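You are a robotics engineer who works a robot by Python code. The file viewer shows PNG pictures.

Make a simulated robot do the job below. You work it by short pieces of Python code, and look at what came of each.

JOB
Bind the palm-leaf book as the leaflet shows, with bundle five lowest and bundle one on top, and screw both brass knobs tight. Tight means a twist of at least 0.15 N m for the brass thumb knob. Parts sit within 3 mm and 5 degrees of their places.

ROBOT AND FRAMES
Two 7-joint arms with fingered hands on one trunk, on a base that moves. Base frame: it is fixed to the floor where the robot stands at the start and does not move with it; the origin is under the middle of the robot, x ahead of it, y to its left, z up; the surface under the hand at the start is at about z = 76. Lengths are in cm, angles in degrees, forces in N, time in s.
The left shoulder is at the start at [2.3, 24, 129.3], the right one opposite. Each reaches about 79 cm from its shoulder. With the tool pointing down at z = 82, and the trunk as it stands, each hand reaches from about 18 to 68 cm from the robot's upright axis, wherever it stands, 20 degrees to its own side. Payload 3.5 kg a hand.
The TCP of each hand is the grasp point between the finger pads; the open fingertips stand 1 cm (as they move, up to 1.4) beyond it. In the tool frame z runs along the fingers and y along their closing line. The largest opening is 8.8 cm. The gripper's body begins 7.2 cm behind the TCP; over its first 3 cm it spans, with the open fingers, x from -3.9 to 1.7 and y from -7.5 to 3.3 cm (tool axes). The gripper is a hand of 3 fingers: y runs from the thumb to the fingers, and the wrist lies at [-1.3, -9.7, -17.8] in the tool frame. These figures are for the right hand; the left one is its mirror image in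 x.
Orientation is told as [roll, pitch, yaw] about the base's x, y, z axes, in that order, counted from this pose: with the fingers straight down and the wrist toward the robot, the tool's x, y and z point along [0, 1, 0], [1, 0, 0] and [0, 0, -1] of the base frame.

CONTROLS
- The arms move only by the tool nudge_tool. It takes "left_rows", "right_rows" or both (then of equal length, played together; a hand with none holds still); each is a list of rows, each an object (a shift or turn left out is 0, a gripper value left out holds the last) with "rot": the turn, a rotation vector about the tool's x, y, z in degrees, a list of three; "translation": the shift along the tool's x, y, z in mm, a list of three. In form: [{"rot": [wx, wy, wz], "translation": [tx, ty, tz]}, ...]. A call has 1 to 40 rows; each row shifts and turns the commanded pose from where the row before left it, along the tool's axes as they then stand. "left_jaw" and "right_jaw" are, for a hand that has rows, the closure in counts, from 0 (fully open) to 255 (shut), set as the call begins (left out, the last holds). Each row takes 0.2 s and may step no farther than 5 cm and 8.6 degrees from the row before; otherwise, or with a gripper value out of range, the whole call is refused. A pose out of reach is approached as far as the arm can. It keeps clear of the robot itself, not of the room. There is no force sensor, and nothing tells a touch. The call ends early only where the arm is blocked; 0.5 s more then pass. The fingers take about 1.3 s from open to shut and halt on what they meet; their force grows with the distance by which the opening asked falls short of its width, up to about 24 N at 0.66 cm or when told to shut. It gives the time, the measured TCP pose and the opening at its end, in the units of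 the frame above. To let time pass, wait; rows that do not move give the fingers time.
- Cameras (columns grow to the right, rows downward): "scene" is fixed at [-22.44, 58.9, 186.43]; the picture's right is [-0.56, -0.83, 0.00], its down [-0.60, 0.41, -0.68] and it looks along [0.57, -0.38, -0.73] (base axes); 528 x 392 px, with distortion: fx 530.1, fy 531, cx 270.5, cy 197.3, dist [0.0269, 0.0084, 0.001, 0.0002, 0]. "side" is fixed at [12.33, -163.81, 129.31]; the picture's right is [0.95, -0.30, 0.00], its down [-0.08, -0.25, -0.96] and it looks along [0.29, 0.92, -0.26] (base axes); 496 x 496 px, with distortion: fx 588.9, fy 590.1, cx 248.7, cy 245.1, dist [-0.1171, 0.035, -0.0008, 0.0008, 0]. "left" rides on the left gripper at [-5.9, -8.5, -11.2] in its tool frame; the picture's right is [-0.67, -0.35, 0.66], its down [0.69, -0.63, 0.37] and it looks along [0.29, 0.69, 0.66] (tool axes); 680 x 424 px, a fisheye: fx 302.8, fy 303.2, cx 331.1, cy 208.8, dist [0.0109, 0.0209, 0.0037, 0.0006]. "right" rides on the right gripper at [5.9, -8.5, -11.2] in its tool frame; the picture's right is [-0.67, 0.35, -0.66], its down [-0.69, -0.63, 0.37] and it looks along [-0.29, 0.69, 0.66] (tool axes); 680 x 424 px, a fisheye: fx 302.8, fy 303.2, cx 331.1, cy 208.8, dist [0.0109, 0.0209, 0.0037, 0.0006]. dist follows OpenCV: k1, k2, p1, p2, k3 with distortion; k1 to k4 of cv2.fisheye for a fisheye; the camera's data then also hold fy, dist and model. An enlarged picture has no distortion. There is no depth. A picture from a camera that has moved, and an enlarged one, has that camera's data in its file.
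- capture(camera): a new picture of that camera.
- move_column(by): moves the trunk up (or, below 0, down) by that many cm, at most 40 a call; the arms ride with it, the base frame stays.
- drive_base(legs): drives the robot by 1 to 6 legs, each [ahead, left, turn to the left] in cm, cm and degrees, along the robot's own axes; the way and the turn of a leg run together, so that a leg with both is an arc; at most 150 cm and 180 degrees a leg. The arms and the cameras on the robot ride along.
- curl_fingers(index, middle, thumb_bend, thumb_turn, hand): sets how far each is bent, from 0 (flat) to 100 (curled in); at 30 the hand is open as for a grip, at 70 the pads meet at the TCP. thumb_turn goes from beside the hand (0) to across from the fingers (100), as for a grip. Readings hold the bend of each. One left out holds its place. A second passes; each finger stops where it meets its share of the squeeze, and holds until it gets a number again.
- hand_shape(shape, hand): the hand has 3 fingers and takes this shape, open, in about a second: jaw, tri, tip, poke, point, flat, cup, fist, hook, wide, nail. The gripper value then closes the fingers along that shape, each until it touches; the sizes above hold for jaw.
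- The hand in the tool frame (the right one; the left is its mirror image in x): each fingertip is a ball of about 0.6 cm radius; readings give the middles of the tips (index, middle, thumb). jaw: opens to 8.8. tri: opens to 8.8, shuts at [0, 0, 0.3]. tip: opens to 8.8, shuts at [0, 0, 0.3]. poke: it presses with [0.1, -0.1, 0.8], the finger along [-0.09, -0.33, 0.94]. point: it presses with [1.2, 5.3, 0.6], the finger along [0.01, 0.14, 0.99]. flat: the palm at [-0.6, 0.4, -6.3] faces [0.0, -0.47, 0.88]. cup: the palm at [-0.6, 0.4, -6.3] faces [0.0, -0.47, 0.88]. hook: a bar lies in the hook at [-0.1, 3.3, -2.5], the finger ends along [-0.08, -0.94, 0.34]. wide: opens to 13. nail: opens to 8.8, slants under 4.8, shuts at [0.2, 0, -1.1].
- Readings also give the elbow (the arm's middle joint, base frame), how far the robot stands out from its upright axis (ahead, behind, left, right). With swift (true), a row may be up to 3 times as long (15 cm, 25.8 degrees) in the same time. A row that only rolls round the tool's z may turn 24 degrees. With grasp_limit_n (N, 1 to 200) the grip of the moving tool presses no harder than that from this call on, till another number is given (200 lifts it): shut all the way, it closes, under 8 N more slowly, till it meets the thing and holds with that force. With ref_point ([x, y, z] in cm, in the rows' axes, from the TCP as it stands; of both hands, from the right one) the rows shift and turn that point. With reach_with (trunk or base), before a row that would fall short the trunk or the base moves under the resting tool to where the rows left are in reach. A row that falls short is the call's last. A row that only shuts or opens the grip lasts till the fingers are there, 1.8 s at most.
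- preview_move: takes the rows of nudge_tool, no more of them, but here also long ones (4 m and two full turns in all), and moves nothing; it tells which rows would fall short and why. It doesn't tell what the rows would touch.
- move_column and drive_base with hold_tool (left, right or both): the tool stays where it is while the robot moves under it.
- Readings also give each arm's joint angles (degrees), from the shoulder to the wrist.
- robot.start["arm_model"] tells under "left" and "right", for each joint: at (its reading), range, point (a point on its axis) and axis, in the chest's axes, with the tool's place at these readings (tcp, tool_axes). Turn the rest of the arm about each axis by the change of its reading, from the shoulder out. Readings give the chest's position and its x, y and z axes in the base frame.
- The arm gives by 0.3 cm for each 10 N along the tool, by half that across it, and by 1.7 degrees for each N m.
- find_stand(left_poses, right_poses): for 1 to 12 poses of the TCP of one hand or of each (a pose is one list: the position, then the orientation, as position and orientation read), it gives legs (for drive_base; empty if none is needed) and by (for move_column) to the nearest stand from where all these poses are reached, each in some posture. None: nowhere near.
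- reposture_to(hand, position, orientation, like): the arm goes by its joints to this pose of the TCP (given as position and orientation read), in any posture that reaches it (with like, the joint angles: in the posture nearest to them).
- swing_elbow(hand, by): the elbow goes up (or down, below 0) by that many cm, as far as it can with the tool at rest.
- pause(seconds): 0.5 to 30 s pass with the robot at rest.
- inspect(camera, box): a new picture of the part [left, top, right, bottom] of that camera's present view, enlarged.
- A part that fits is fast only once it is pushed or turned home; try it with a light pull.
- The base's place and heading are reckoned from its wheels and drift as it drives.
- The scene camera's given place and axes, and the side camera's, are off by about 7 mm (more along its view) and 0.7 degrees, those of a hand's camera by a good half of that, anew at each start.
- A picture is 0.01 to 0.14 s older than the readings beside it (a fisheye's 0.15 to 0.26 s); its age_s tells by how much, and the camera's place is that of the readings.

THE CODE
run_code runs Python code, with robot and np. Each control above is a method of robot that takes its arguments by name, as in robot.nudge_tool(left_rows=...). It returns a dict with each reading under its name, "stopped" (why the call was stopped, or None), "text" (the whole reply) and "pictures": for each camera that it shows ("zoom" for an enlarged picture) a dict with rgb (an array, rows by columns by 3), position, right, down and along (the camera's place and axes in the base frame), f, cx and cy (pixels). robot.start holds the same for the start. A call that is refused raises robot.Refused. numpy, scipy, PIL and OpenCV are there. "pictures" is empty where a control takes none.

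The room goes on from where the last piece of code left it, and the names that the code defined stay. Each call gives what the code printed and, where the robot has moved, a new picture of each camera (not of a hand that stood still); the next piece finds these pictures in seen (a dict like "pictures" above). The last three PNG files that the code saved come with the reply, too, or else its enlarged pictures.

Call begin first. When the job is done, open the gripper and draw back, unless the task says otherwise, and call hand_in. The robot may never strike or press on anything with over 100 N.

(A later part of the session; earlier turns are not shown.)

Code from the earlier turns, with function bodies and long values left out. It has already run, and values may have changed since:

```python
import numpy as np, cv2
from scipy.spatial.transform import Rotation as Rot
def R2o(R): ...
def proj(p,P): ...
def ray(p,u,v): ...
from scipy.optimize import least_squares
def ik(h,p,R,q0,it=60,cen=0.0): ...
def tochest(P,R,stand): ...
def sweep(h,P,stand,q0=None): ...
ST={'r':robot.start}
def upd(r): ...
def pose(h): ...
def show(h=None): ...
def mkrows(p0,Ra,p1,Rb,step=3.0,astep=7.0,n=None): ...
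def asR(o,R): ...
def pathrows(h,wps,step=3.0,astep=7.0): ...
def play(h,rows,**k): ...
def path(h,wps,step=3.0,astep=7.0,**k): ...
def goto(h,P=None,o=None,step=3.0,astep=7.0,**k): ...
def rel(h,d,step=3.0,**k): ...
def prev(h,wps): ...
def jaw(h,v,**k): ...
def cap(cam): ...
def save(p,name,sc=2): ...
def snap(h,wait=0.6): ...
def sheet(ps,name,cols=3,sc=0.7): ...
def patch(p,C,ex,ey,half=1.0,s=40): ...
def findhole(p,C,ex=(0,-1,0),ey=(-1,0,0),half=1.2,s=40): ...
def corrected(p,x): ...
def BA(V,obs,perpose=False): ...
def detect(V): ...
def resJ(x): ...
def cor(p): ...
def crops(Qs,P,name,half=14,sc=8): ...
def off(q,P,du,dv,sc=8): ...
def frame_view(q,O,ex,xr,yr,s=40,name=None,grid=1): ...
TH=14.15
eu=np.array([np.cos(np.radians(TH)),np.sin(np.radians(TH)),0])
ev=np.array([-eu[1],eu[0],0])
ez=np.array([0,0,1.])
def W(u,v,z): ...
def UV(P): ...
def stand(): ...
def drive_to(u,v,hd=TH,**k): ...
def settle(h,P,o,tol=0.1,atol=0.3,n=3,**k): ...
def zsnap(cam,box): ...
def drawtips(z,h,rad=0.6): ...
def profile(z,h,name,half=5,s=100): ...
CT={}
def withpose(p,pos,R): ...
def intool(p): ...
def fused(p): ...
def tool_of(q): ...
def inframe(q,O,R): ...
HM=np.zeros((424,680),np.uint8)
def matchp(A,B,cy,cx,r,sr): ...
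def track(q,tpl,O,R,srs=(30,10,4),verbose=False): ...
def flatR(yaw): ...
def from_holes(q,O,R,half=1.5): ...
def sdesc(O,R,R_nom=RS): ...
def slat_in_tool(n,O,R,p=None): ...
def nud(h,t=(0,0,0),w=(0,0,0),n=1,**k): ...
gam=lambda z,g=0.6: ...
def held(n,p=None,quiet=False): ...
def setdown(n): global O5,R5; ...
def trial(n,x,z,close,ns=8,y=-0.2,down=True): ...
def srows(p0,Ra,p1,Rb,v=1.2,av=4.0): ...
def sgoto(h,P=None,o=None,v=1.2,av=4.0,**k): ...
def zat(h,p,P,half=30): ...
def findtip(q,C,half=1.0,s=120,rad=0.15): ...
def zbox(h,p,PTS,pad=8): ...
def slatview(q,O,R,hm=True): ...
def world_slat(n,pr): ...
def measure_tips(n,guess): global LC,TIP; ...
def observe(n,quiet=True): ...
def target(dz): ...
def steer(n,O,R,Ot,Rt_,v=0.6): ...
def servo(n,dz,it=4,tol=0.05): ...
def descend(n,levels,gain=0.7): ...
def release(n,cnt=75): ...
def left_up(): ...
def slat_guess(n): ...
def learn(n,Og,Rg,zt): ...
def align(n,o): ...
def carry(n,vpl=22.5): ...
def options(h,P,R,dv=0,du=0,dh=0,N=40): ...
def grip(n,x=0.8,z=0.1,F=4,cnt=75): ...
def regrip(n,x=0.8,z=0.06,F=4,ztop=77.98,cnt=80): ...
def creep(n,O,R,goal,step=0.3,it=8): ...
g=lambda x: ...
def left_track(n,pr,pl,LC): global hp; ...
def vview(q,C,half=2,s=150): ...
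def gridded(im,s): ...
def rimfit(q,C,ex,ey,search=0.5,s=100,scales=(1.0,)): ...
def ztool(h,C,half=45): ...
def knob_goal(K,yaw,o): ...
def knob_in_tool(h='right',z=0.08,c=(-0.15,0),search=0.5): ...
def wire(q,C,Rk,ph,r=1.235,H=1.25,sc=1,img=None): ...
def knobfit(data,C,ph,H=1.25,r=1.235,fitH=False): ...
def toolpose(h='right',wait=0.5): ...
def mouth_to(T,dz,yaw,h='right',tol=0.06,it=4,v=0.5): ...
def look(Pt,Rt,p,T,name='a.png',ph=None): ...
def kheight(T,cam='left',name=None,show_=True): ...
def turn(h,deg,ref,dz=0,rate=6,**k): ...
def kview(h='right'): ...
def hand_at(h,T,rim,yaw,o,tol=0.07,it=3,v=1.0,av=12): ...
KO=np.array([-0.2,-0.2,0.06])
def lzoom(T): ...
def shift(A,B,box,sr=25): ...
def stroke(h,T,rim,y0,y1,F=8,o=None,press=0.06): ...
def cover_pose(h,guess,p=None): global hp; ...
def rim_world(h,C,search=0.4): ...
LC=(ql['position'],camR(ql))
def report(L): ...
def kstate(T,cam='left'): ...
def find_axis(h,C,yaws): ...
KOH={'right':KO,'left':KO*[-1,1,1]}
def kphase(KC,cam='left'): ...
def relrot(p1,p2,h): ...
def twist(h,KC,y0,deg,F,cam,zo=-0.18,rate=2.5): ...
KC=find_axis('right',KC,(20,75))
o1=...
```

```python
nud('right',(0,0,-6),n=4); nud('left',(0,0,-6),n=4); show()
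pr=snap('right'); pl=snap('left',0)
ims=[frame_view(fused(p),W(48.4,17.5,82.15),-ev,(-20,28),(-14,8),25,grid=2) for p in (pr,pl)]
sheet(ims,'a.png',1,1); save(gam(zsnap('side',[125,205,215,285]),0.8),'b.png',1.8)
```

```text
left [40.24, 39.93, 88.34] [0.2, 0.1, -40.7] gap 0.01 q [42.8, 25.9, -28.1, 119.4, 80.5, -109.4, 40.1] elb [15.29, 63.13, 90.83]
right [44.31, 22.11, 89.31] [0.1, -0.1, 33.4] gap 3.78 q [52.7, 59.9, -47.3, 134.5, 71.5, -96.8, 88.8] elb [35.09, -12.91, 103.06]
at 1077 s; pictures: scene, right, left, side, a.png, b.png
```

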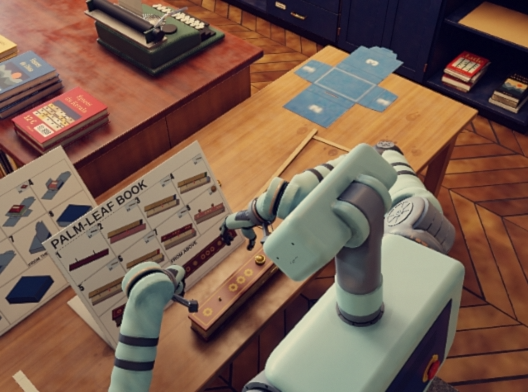

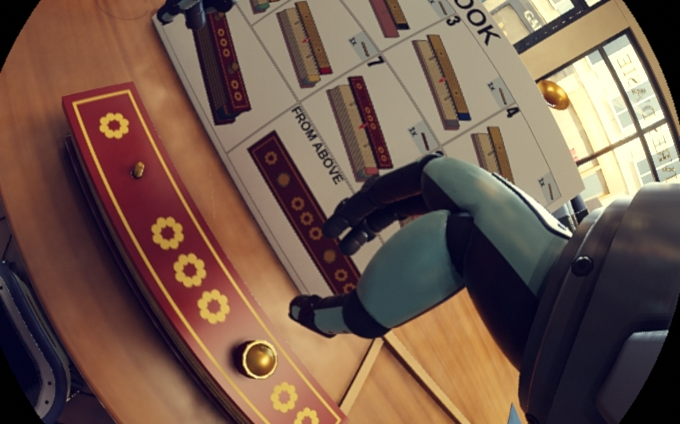

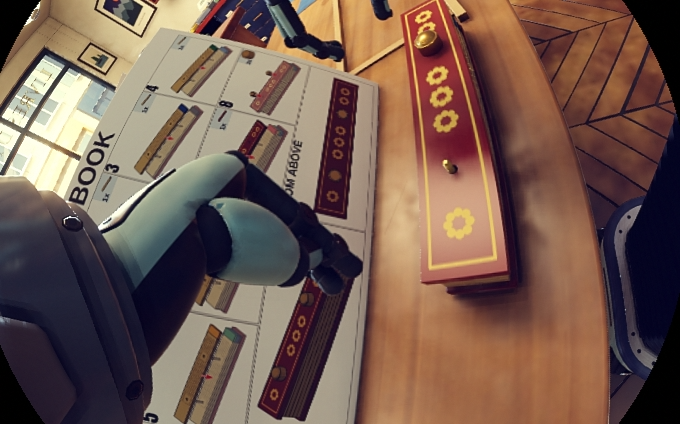

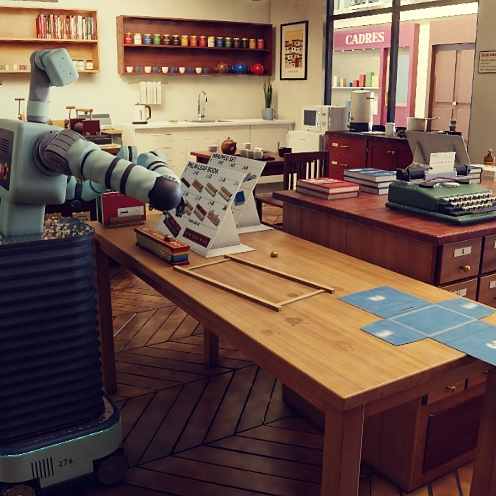

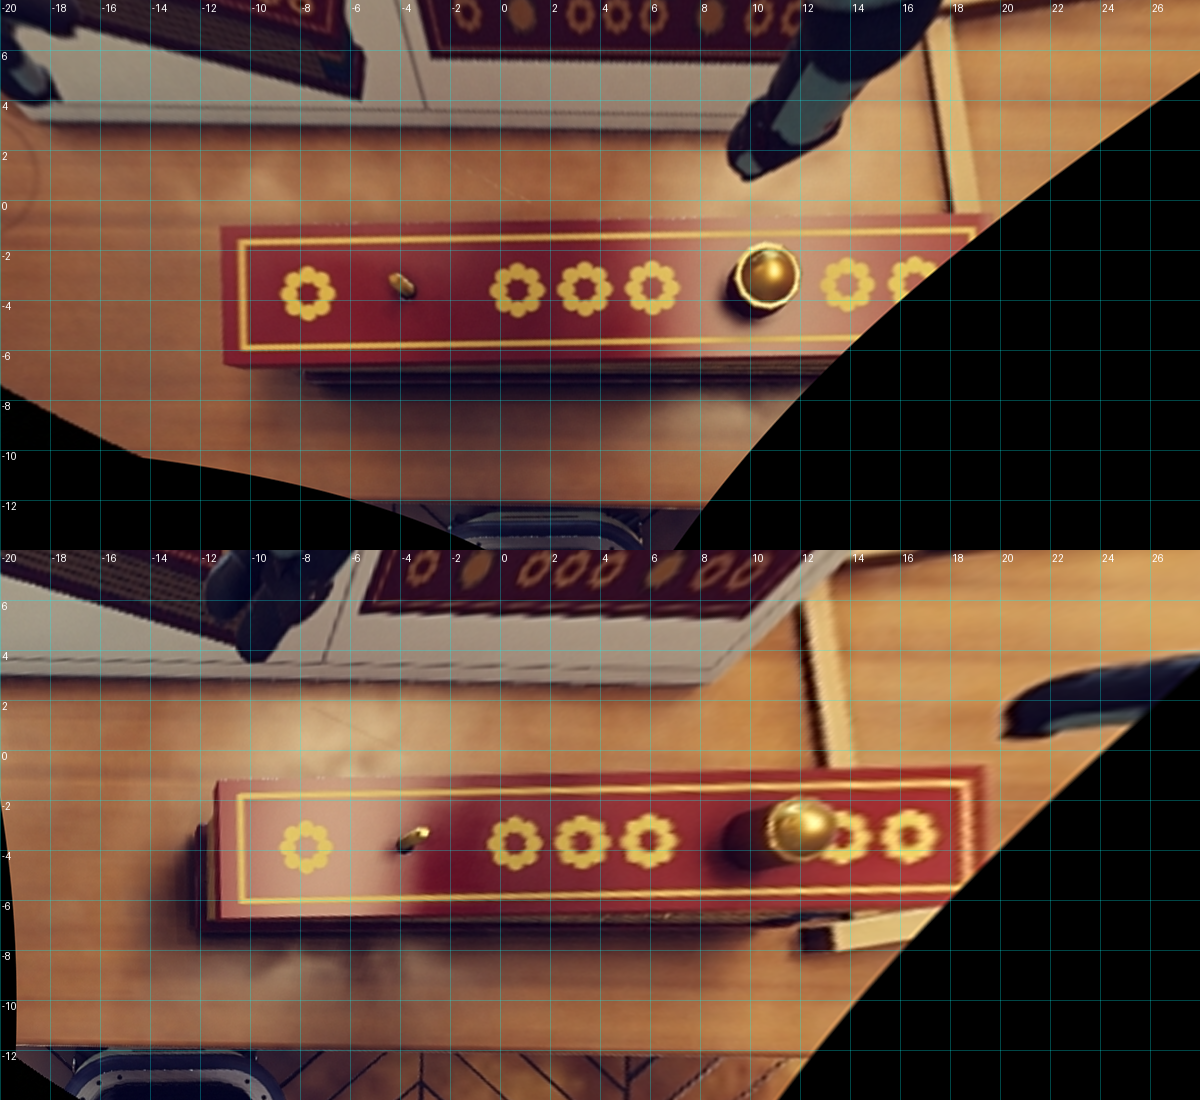

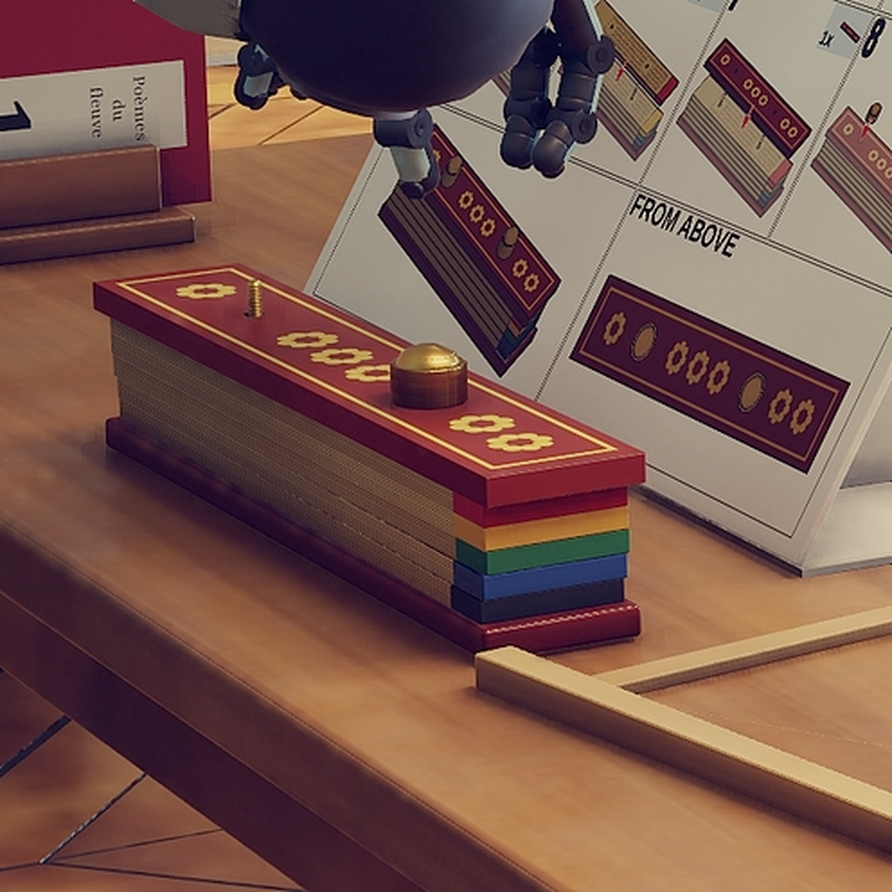

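```python
import inspect as _i
a=robot.capture(camera='scene'); b=robot.capture(camera='side')
print(a['text'])
save(a['pictures']['scene']['rgb'],'a.png') if False else None
from PIL import Image
Image.fromarray(a['pictures']['scene']['rgb']).resize((1056,784),Image.LANCZOS).save('sc.png')
z=robot.inspect(camera='side',box=[110,190,230,290])
Image.fromarray(z['pictures']['zoom']['rgb']).save('sd.png')
```

```text
taken
at 1080 s; pictures: sc.png, sd.png
```

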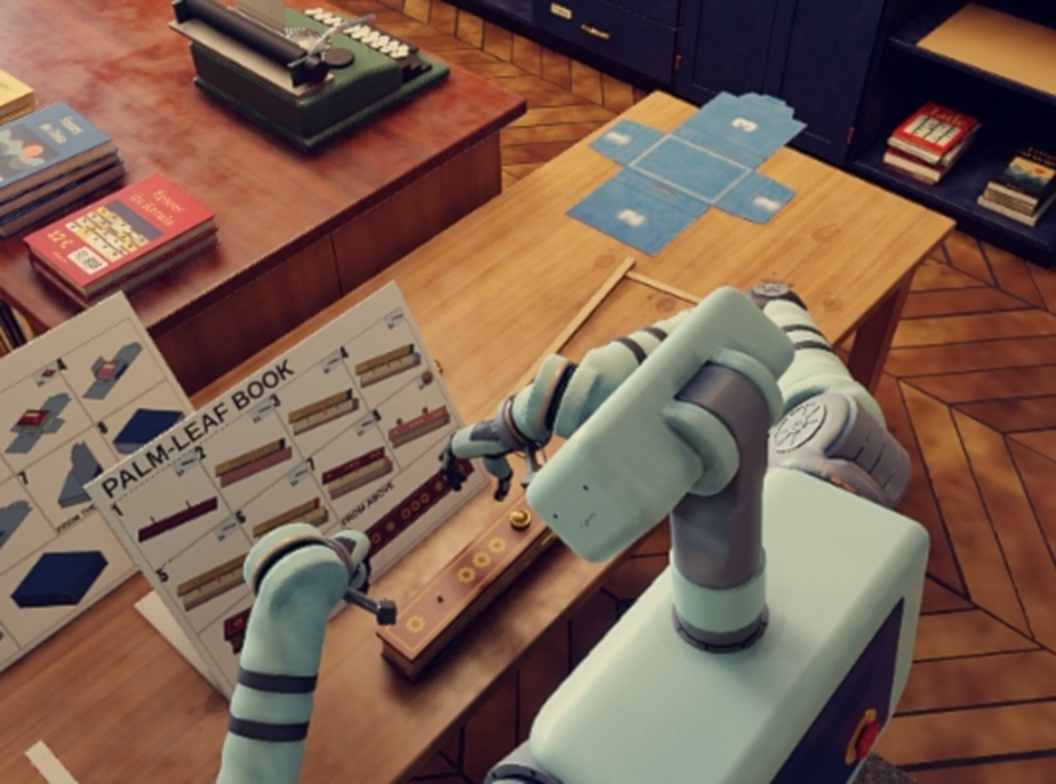

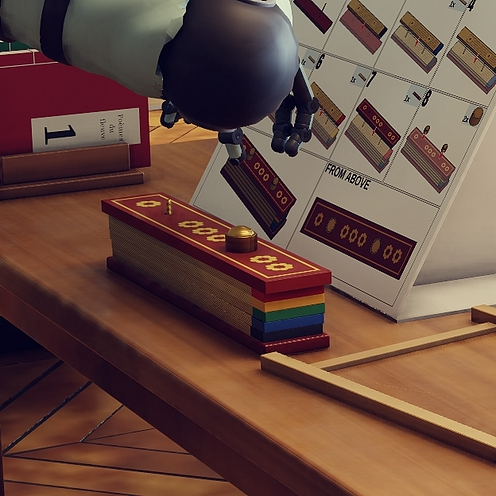

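```python
t,q=cover_pose('right',(W(44.8,14.3,82.15),flatR(TH-89)))
print(t if not isinstance(t,tuple) else [np.round(x,2) if hasattr(x,'shape') and x.size<10 else type(x) for x in t])
print(UV(t[0]), np.degrees(np.arctan2(t[1][1,0],t[1][0,0]))-TH)
sgoto('right',W(45,-6,92),TH+60,v=2.5,av=7)
sgoto('left',W(44.8,14.3,90),TH,v=2.5,av=7,left_jaw=0)
show()
```

```text
[array([40.02, 24.75, 82.06]), array([[ 0.26,  0.97, -0.  ],
       [-0.97,  0.26, -0.  ],
       [-0.  ,  0.  ,  1.  ]]), <class 'tuple'>]
[44.85 14.22 82.06] -88.99057479689964
left [39.68, 24.8, 90.29] [-0.3, 0.1, 13.9] gap 8.15 q [65.2, 2.3, -56.3, 107.0, 86.0, -160.8, 149.6] elb [24.91, 49.31, 96.16]
right [45.27, 5.15, 92.12] [0.0, -0.1, 74.1] gap 3.78 q [22.4, 98.9, -22.0, 122.1, 126.0, -51.3, -20.6] elb [23.64, -23.99, 116.47]
at 1089 s; pictures: scene, right, left, side
```

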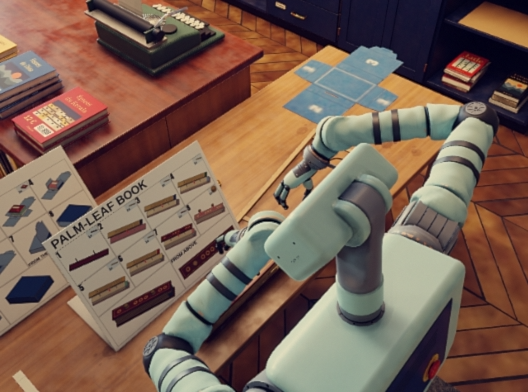

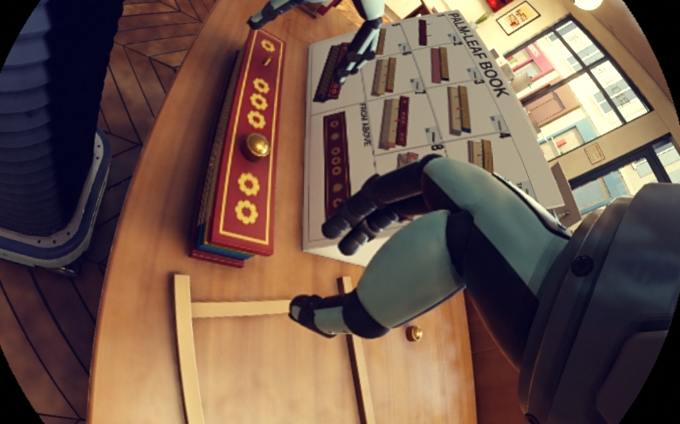

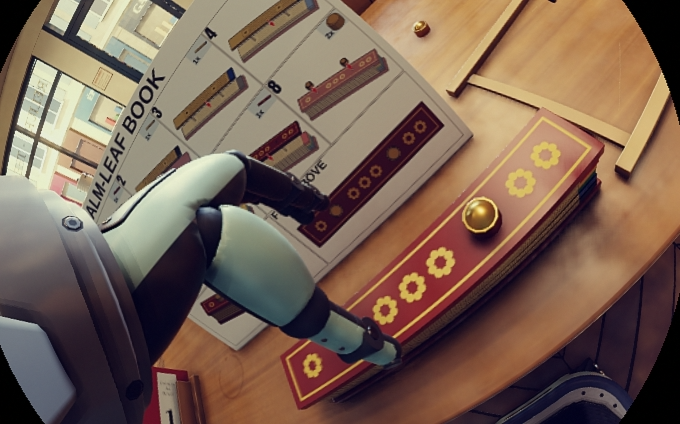

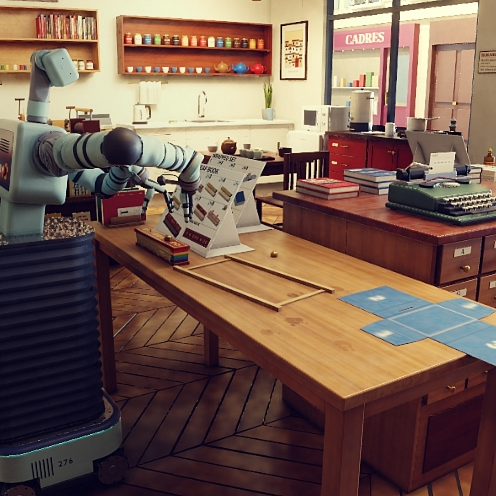

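```python
print(robot.start['arm_model']['left'] if False else [ (j['range']) for j in robot.start['arm_model']['left']['joints']] if 'joints' in robot.start['arm_model']['left'] else robot.start['arm_model']['left'])
print(prev('left',[(W(44.85,13.8,79.6),TH+1),(W(48.4,17.1,79.6),TH),(W(48.4,17.1,90),TH),(W(48.4,30,90),TH),(W(48.4,30,79.6),TH)]))
```

```text
{'at': [19.65, -9.31, 3.77, 135.87, 53.67, -153.75, 58.49], 'range': [[-66.0, 170.0], [-23.0, 147.0], [-147.0, 147.0], [2.0, 144.0], [-164.0, 164.0], [-164.0, 164.0], [-172.0, 172.0]], 'point': [[3.75, 17.32, 0.11], [4.42, 24.03, 0.22], [7.16, 22.43, -8.24], [16.28, 18.59, -27.07], [22.91, 19.1, -20.16], [31.53, 21.11, -2.85], [34.95, 21.11, -7.16]], 'axis': [[0.0006, -0.9554, -0.2954], [0.9411, -0.0993, 0.3231], [-0.3028, 0.1773, 0.9364], [-0.0881, -0.9835, 0.1577], [-0.4434, -0.1031, -0.8904], [-0.8892, -0.4526, -0.0666], [-0.6212, 0.0001, 0.7836]], 'slides': [False, False, False, False, False, False, False], 'tcp': [41.65, 19.83, -20.39], 'tool_axes': [[0.0, 1.0, -0.0002], [0.9997, 0.0, 0.0245], [0.0245, -0.0002, -0.9997]]}
every row is in reach
left fingertips at the last pose, as now bent (base frame): [[44.5, 41.6, 79.2], [44.2, 43.0, 79.1], [34.8, 39.7, 79.4]]
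at 1091 s; pictures: scene, side
```

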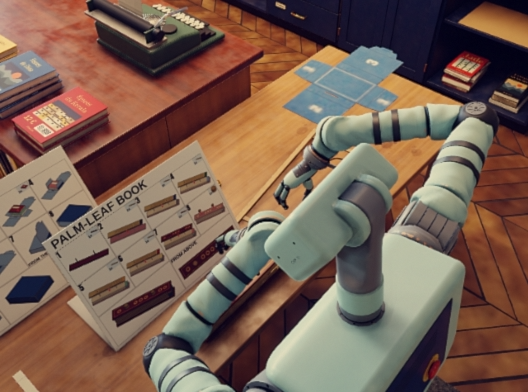

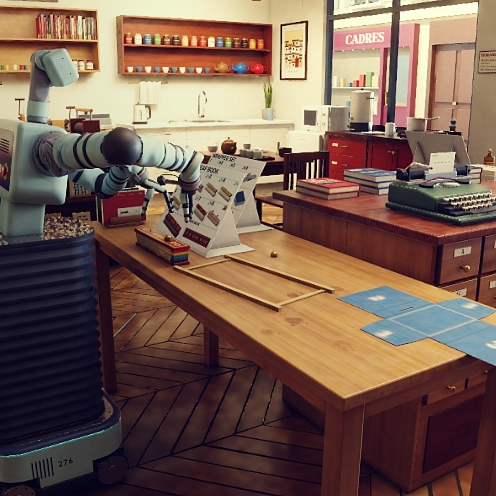

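```python
sgoto('left',W(44.85,13.8,84.5),TH+1,v=1.2)
settle('left',W(44.85,13.8,84.5),TH+1)
sgoto('left',W(44.85,13.8,79.8),TH+1,v=0.8)
show('left'); print(ST['r']['left_fingertips'])
a=zsnap('side',[125,195,215,285]); p=snap('right'); b=zat('right',p,W(44.85,14,81),70)
sheet([a,b],'a.png',2,1)
```

```text
left [40.08, 24.5, 79.88] [-0.1, -0.1, 15.4] gap 8.15 q [66.2, 6.9, -73.5, 98.3, 62.7, -126.4, 138.2] elb [24.83, 51.74, 95.84]
[[-0.5, 4.89, 0.31], [0.88, 4.93, 0.34], [0.07, -5.0, 0.1]]
at 1100 s; pictures: scene, left, side, a.png
```

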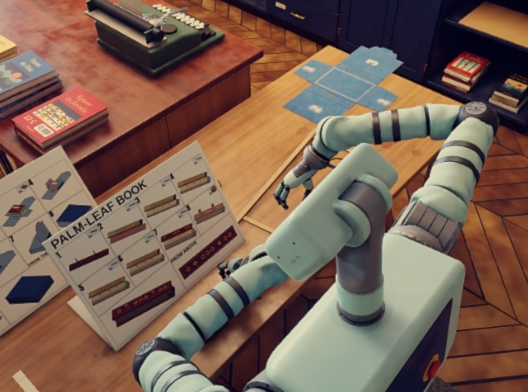

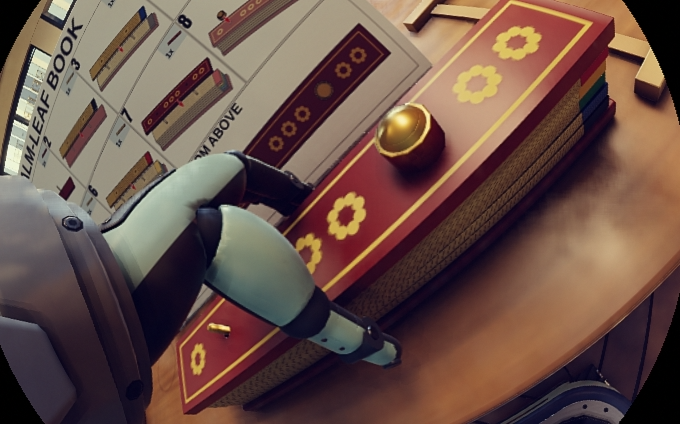

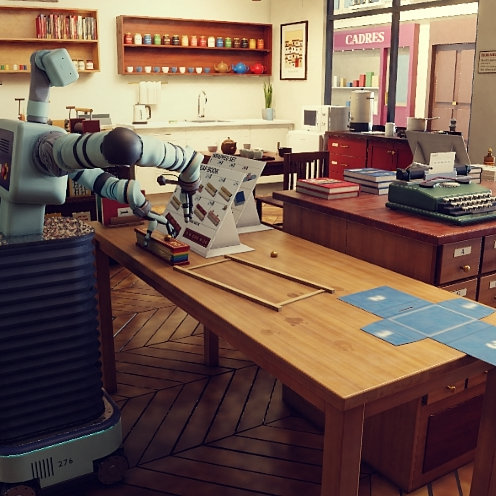

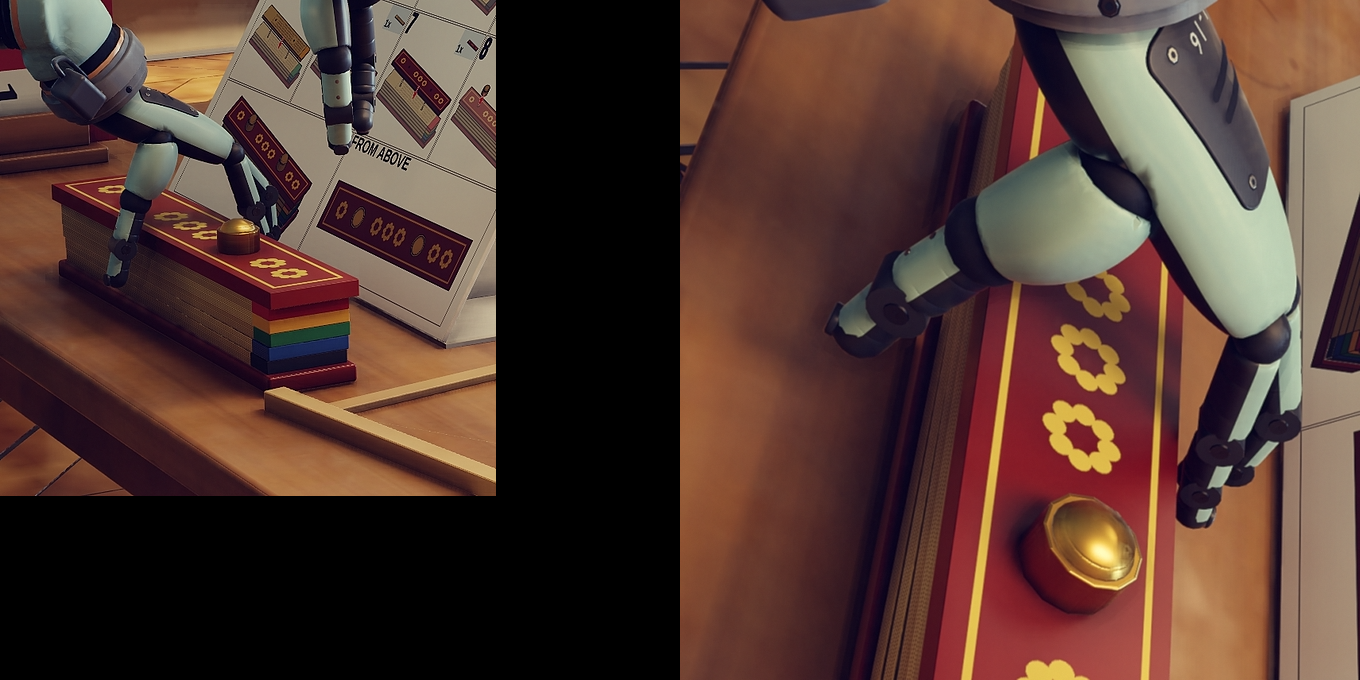

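```python
jaw('left',255,grasp_limit_n=7); upd(robot.pause(seconds=1.0))
show('left'); print(ST['r']['left_fingertips'],ST['r']['left_bend'])
a=zsnap('side',[125,195,215,285]); p=snap('right'); b=zat('right',p,W(44.85,14,81),70)
sheet([a,b],'a.png',2,1)
```

```text
left [40.12, 24.46, 79.9] [-0.2, -0.1, 15.4] gap 5.61 q [66.1, 6.9, -73.6, 98.3, 62.7, -126.4, 138.2] elb [24.83, 51.74, 95.84]
[[-0.53, 3.99, 0.5], [0.98, 3.09, 0.28], [-0.02, -2.97, 0.28]] [38.0, 47.0, 48.0, 100.0]
at 1106 s; pictures: scene, left, side, a.png
```

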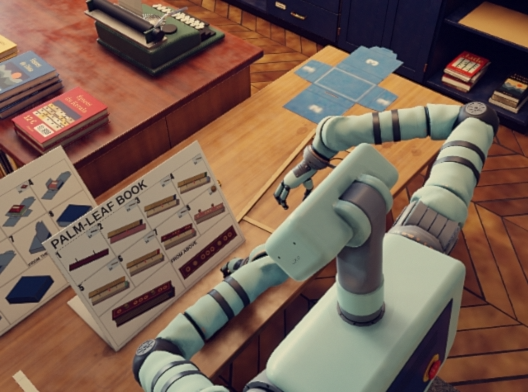

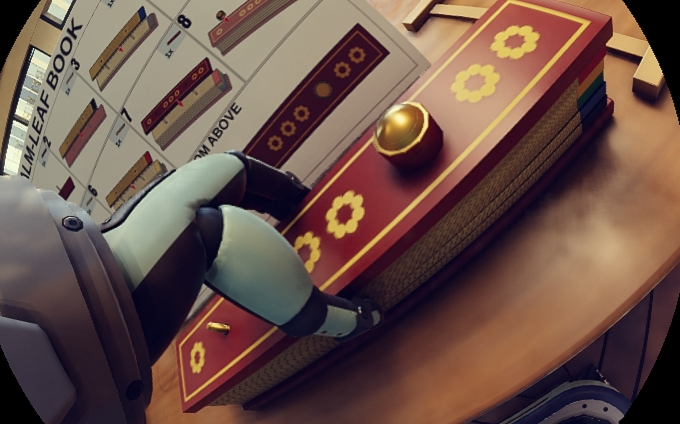

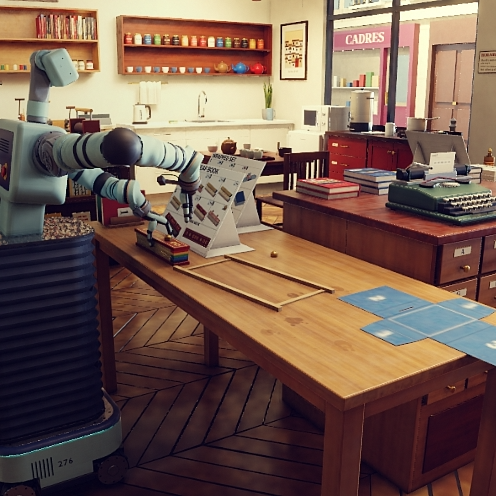

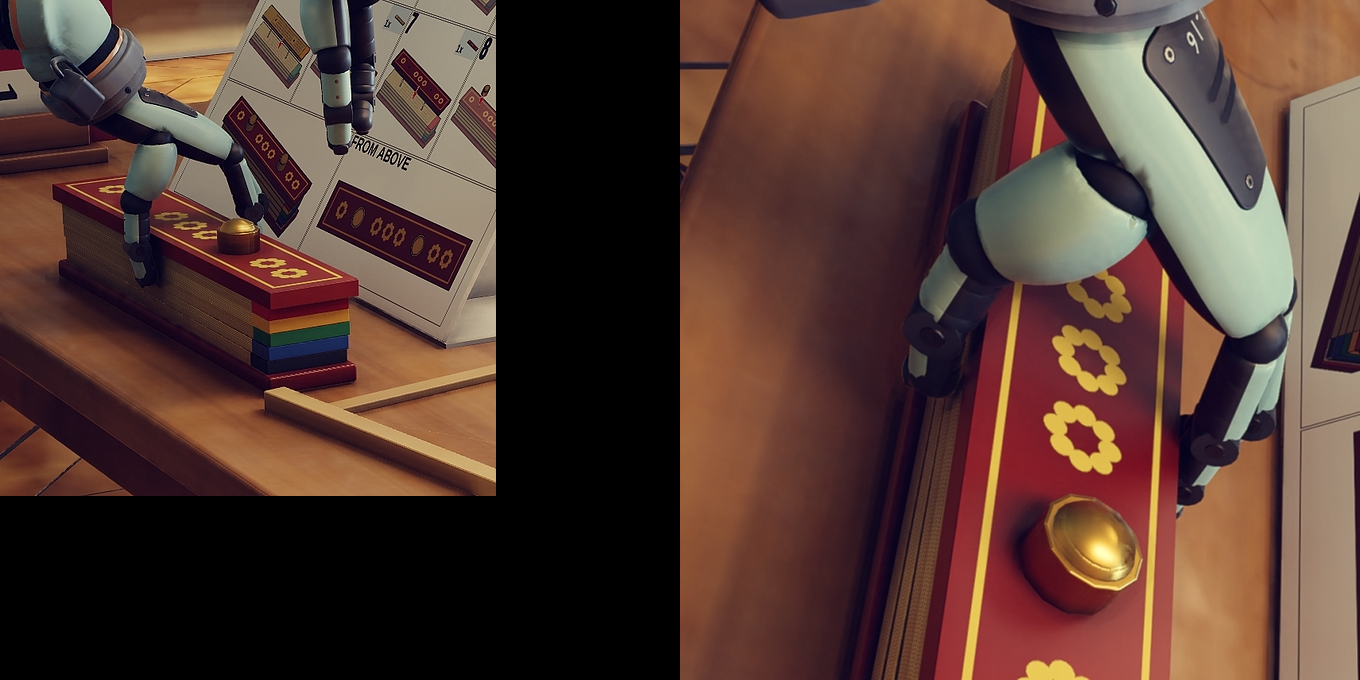

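```python
p0,R0=pose('left')
sgoto('left',p0+1.6*eu+1.8*ev,None,v=0.35)
show('left'); print(ST['r']['left_fingertips'],ST['r']['left_bend'])
a=zsnap('side',[125,195,215,285]); p=snap('right'); b=zat('right',p,W(46.4,15.8,81),70)
sheet([a,b],'a.png',2,1)
z,X,ph,sco,v=rim_world('right',W(46.6,9.1,83.44),0.8); print(UV(X),ph,sco)
```

```text
left [41.7, 26.0, 79.78] [-0.2, 0.2, 15.2] gap 5.61 q [67.8, 9.9, -73.4, 97.8, 62.3, -121.6, 134.7] elb [25.48, 52.92, 96.92]
[[-0.48, 3.92, 0.52], [0.98, 3.09, 0.28], [0.06, -3.18, 0.24]] [38.0, 47.0, 48.0, 100.0]
[45.93  8.3  83.44] 4.0 1.0915615558624268
at 1110 s; pictures: scene, left, side, a.png
```

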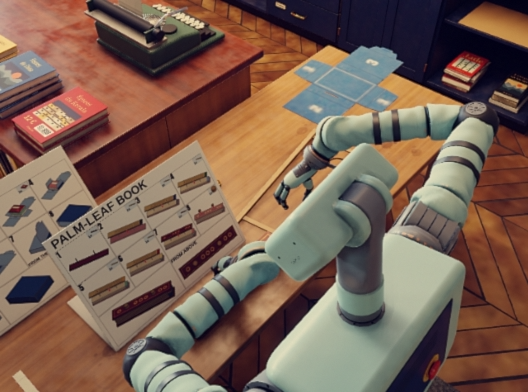

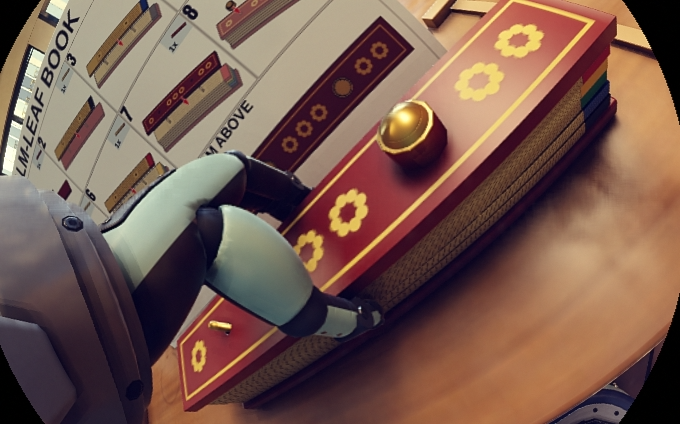

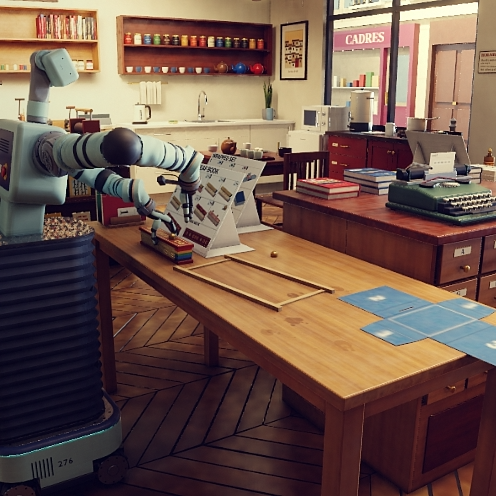

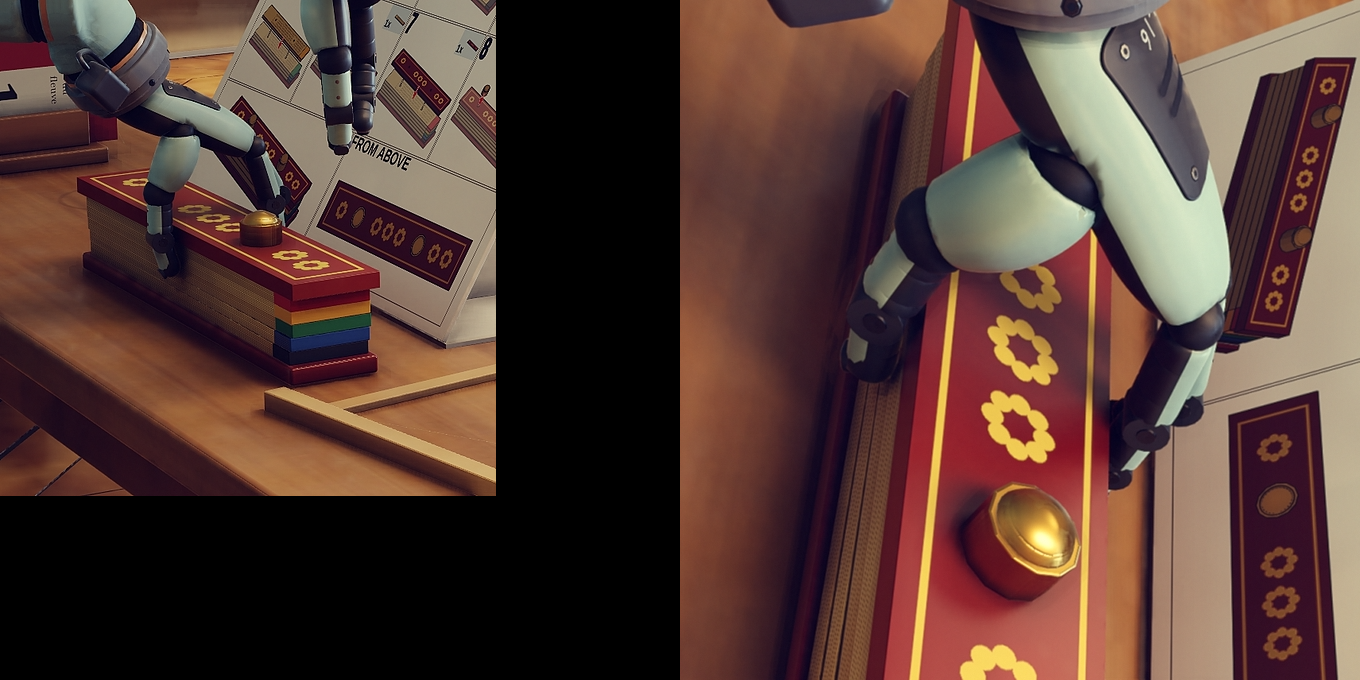

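```python
p1,R1=pose('left')
sgoto('left',p0+3.7*eu+3.35*ev,None,v=0.35)
jaw('left',0)
sgoto('left',pose('left')[0]+[0,0,8],None,v=1.2)
sgoto('left',W(48.4,30,88),TH,v=2)
t,q=cover_pose('right',(W(48.4,17.5,82.1),flatR(TH-89)))
print(UV(t[0]), np.degrees(np.arctan2(t[1][1,0],t[1][0,0]))-TH,t[2])
v=frame_view(q,W(48.4,17.5,82.1),-ev,(-17,19),(-5,5),30,'b.png')
a=zsnap('side',[125,195,215,285]); save(a,'a.png',1)
```

```text
[47.13 16.98 82.04] -83.42857677460572 (34, 30, 0.216, 15)
at 1119 s; pictures: scene, left, side, b.png, a.png
```

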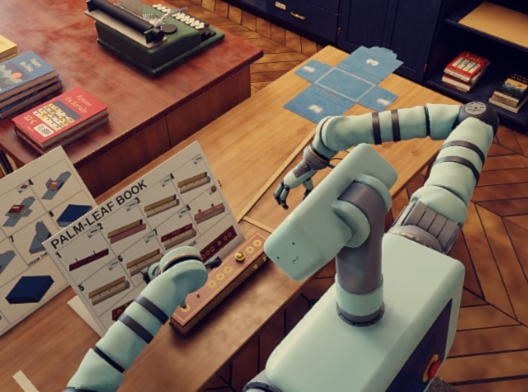

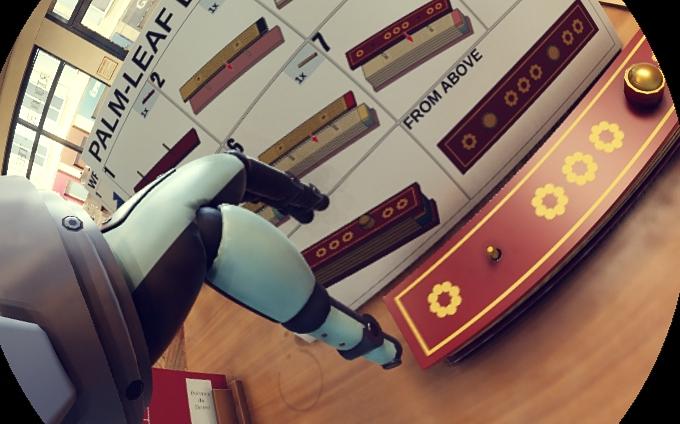

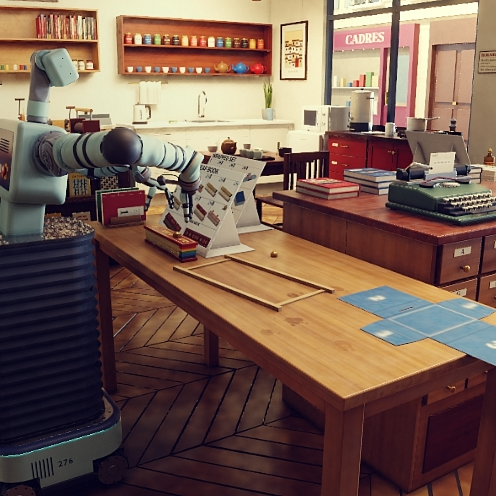

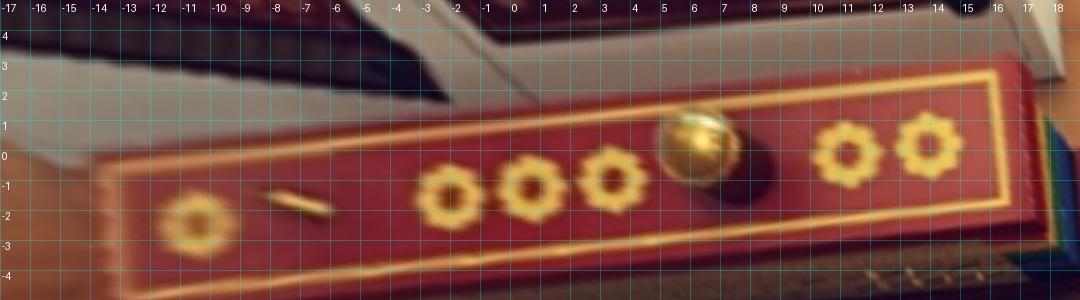

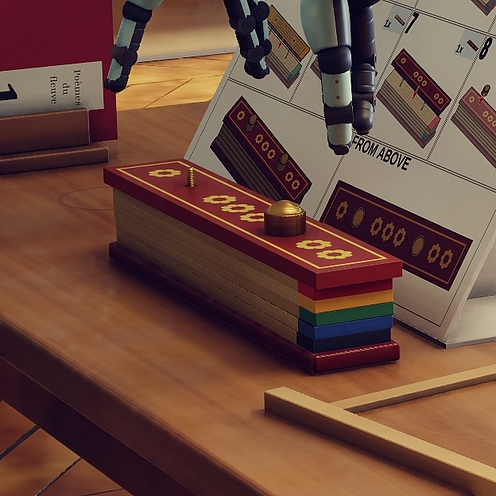

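```python
O,Rb=t[0],t[1]
G=O+Rb@np.array([-11.8,0,0]); print(UV(G))
yb=np.degrees(np.arctan2(Rb[1,0],Rb[0,0]))+90
sgoto('left',np.r_[G[:2],85],yb,v=1.2); settle('left',np.r_[G[:2],85],yb)
sgoto('left',np.r_[G[:2],80.3],yb,v=0.8)
jaw('left',255,grasp_limit_n=10); upd(robot.pause(seconds=0.8))
print(ST['r']['left_fingertips'],ST['r']['left_bend'])
sgoto('left',W(48.3,UV(G)[1]+0.2,80.3),TH,v=0.35,av=1)
show('left');print(ST['r']['left_fingertips'],ST['r']['left_bend'])
t,q=cover_pose('right',(W(47.9,17.2,82.1),flatR(TH-89)))
print(UV(t[0]), np.degrees(np.arctan2(t[1][1,0],t[1][0,0]))-TH,t[2])
v=frame_view(q,W(48.4,17.5,82.1),-ev,(-17,19),(-5,5),30,'b.png')
a=zsnap('side',[125,195,215,285]); save(a,'a.png',1)
```

```text
[45.78 28.7  82.19]
[[-0.5, 0.54, 0.51], [1.03, 0.32, 0.44], [-0.06, -0.34, 0.34]] [66.0, 71.0, 70.0, 100.0]
left [40.01, 39.24, 80.06] [0.2, -0.1, 14.5] gap 0.02 q [60.2, 33.6, -69.5, 117.2, 59.6, -115.6, 125.7] elb [20.68, 64.9, 97.48]
[[-0.46, 0.46, 0.35], [0.86, 0.12, 0.3], [0.0, -0.06, 0.19]] [70.0, 71.0, 70.0, 100.0]
[49.61 17.14 81.99] -97.280228926379 (33, 32, 0.201, 16)
at 1136 s; pictures: scene, left, side, b.png, a.png
```

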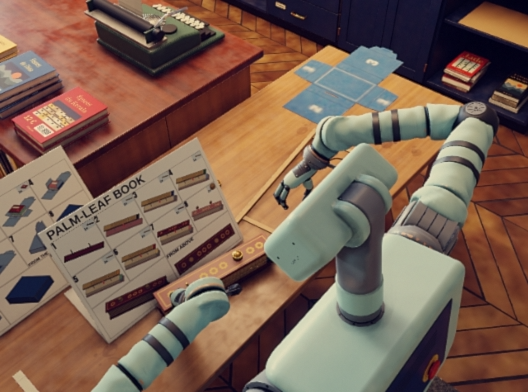

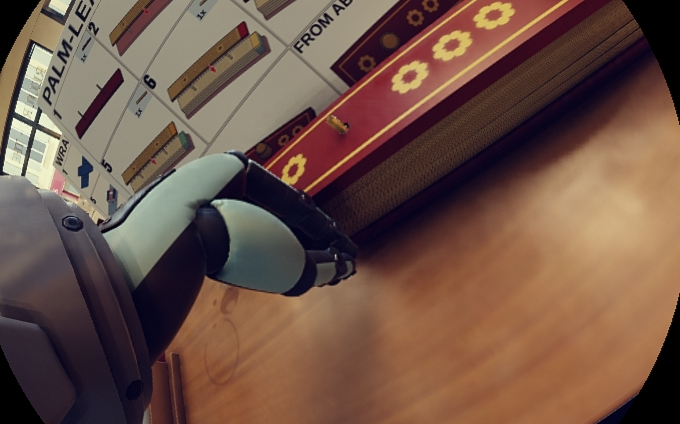

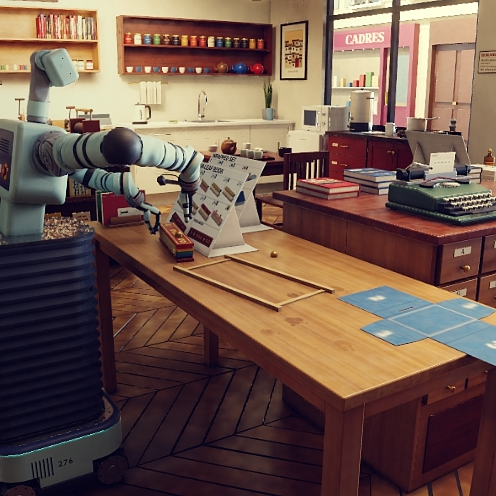

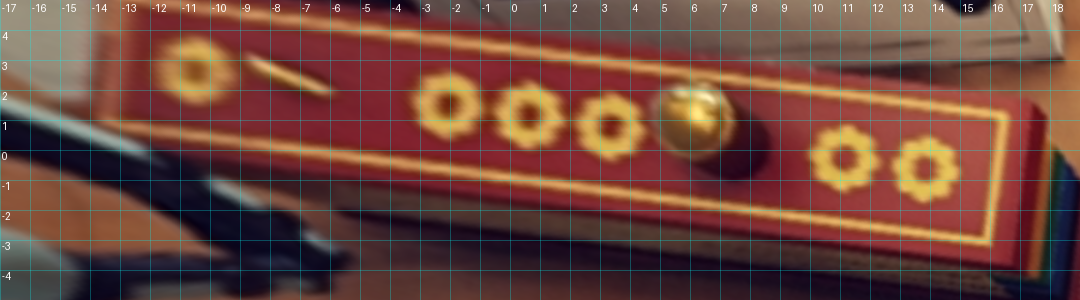

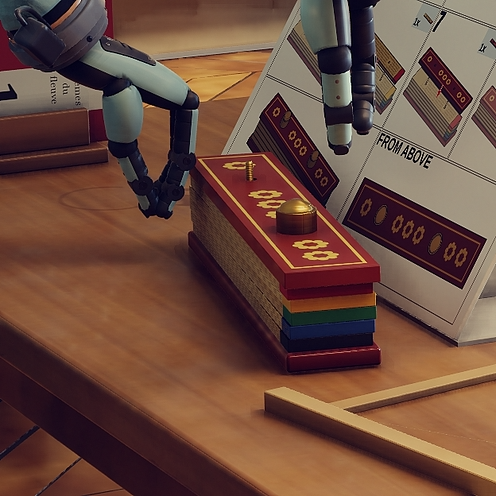

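```python
p=snap('right'); q=fused(p); print({k:(np.round(v,3) if not hasattr(v,'shape') or v.size<10 else None) for k,v in p.items() if k not in('rgb','hand','model','dist')})
print(q['position'])
print(ST['r']['text'])
im=p['rgb'].copy()
Pl,Rl=pose('left')
for u,v in proj(q,[Pl]): cv2.drawMarker(im,(int(u),int(v)),(0,255,0),cv2.MARKER_CROSS,10,1)
Image.fromarray(cv2.resize(im,None,fx=2,fy=2,interpolation=cv2.INTER_CUBIC)).save('a.png')
pl=snap('left',0); ql=fused(pl)
v=frame_view(ql,W(48.4,17.5,82.1),-ev,(-17,19),(-5,12),30,'b.png')
v=frame_view(q,W(48.4,17.5,82.1),-ev,(-17,19),(-5,12),30,'c.png')
```

```text
{'position': array([ 37.43,  -1.46, 103.36]), 'right': array([0.74, 0.15, 0.66]), 'down': array([ 0.49, -0.79, -0.37]), 'along': array([ 0.46,  0.59, -0.66]), 'f': np.float64(302.8), 'cx': np.float64(331.1), 'cy': np.float64(208.8), 'fy': np.float64(303.2), 'age_s': np.float64(0.19), 'tcp': array([45.36,  5.19, 92.08]), 'Rt': array([[-1.  ,  0.01,  0.  ],
       [ 0.01,  1.  ,  0.01],
       [-0.  ,  0.01, -1.  ]])}
[ 38.16  -2.57 103.29]
time_s: 1137.0
left_position: [40.01, 39.23, 80.06]
left_orientation: [0.2, -0.1, 14.6]
left_finger_gap: 0.02
left_shape: jaw
left_bend: [70.0, 71.0, 70.0, 100.0]
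left_fingertips: [[-0.46, 0.46, 0.35], [0.86, 0.12, 0.3], [0.0, -0.06, 0.19]]
left_joint angles: [60.2, 33.6, -69.5, 117.3, 59.6, -115.6, 125.8]
left_elbow: [20.68, 64.9, 97.48]
right_position: [45.36, 5.19, 92.08]
right_orientation: [0.0, -0.2, 74.0]
right_finger_gap: 3.78
right_shape: jaw
right_bend: [53.0, 53.0, 52.0, 100.0]
right_fingertips: [[0.51, 2.51, 0.22], [-0.87, 2.5, 0.31], [-0.01, -2.47, 0.22]]
right_joint angles: [22.3, 98.9, -22.0, 122.0, 126.2, -51.3, -20.9]
right_elbow: [23.44, -24.18, 116.21]
trunk travel left (down, up): [-20.6, 24.8]
robot x, y, heading: [-1.26, 24.52, 14.7]
stands out: [47.6, 26.3, 39.0, 60.7]
chest position: [0.57, 25.19, 112.83]
chest axes: [[0.9539, 0.2501, -0.166], [-0.2535, 0.9673, 0.0012], [0.1609, 0.0409, 0.9861]]
at 1137 s; pictures: scene, side, a.png, b.png, c.png
```

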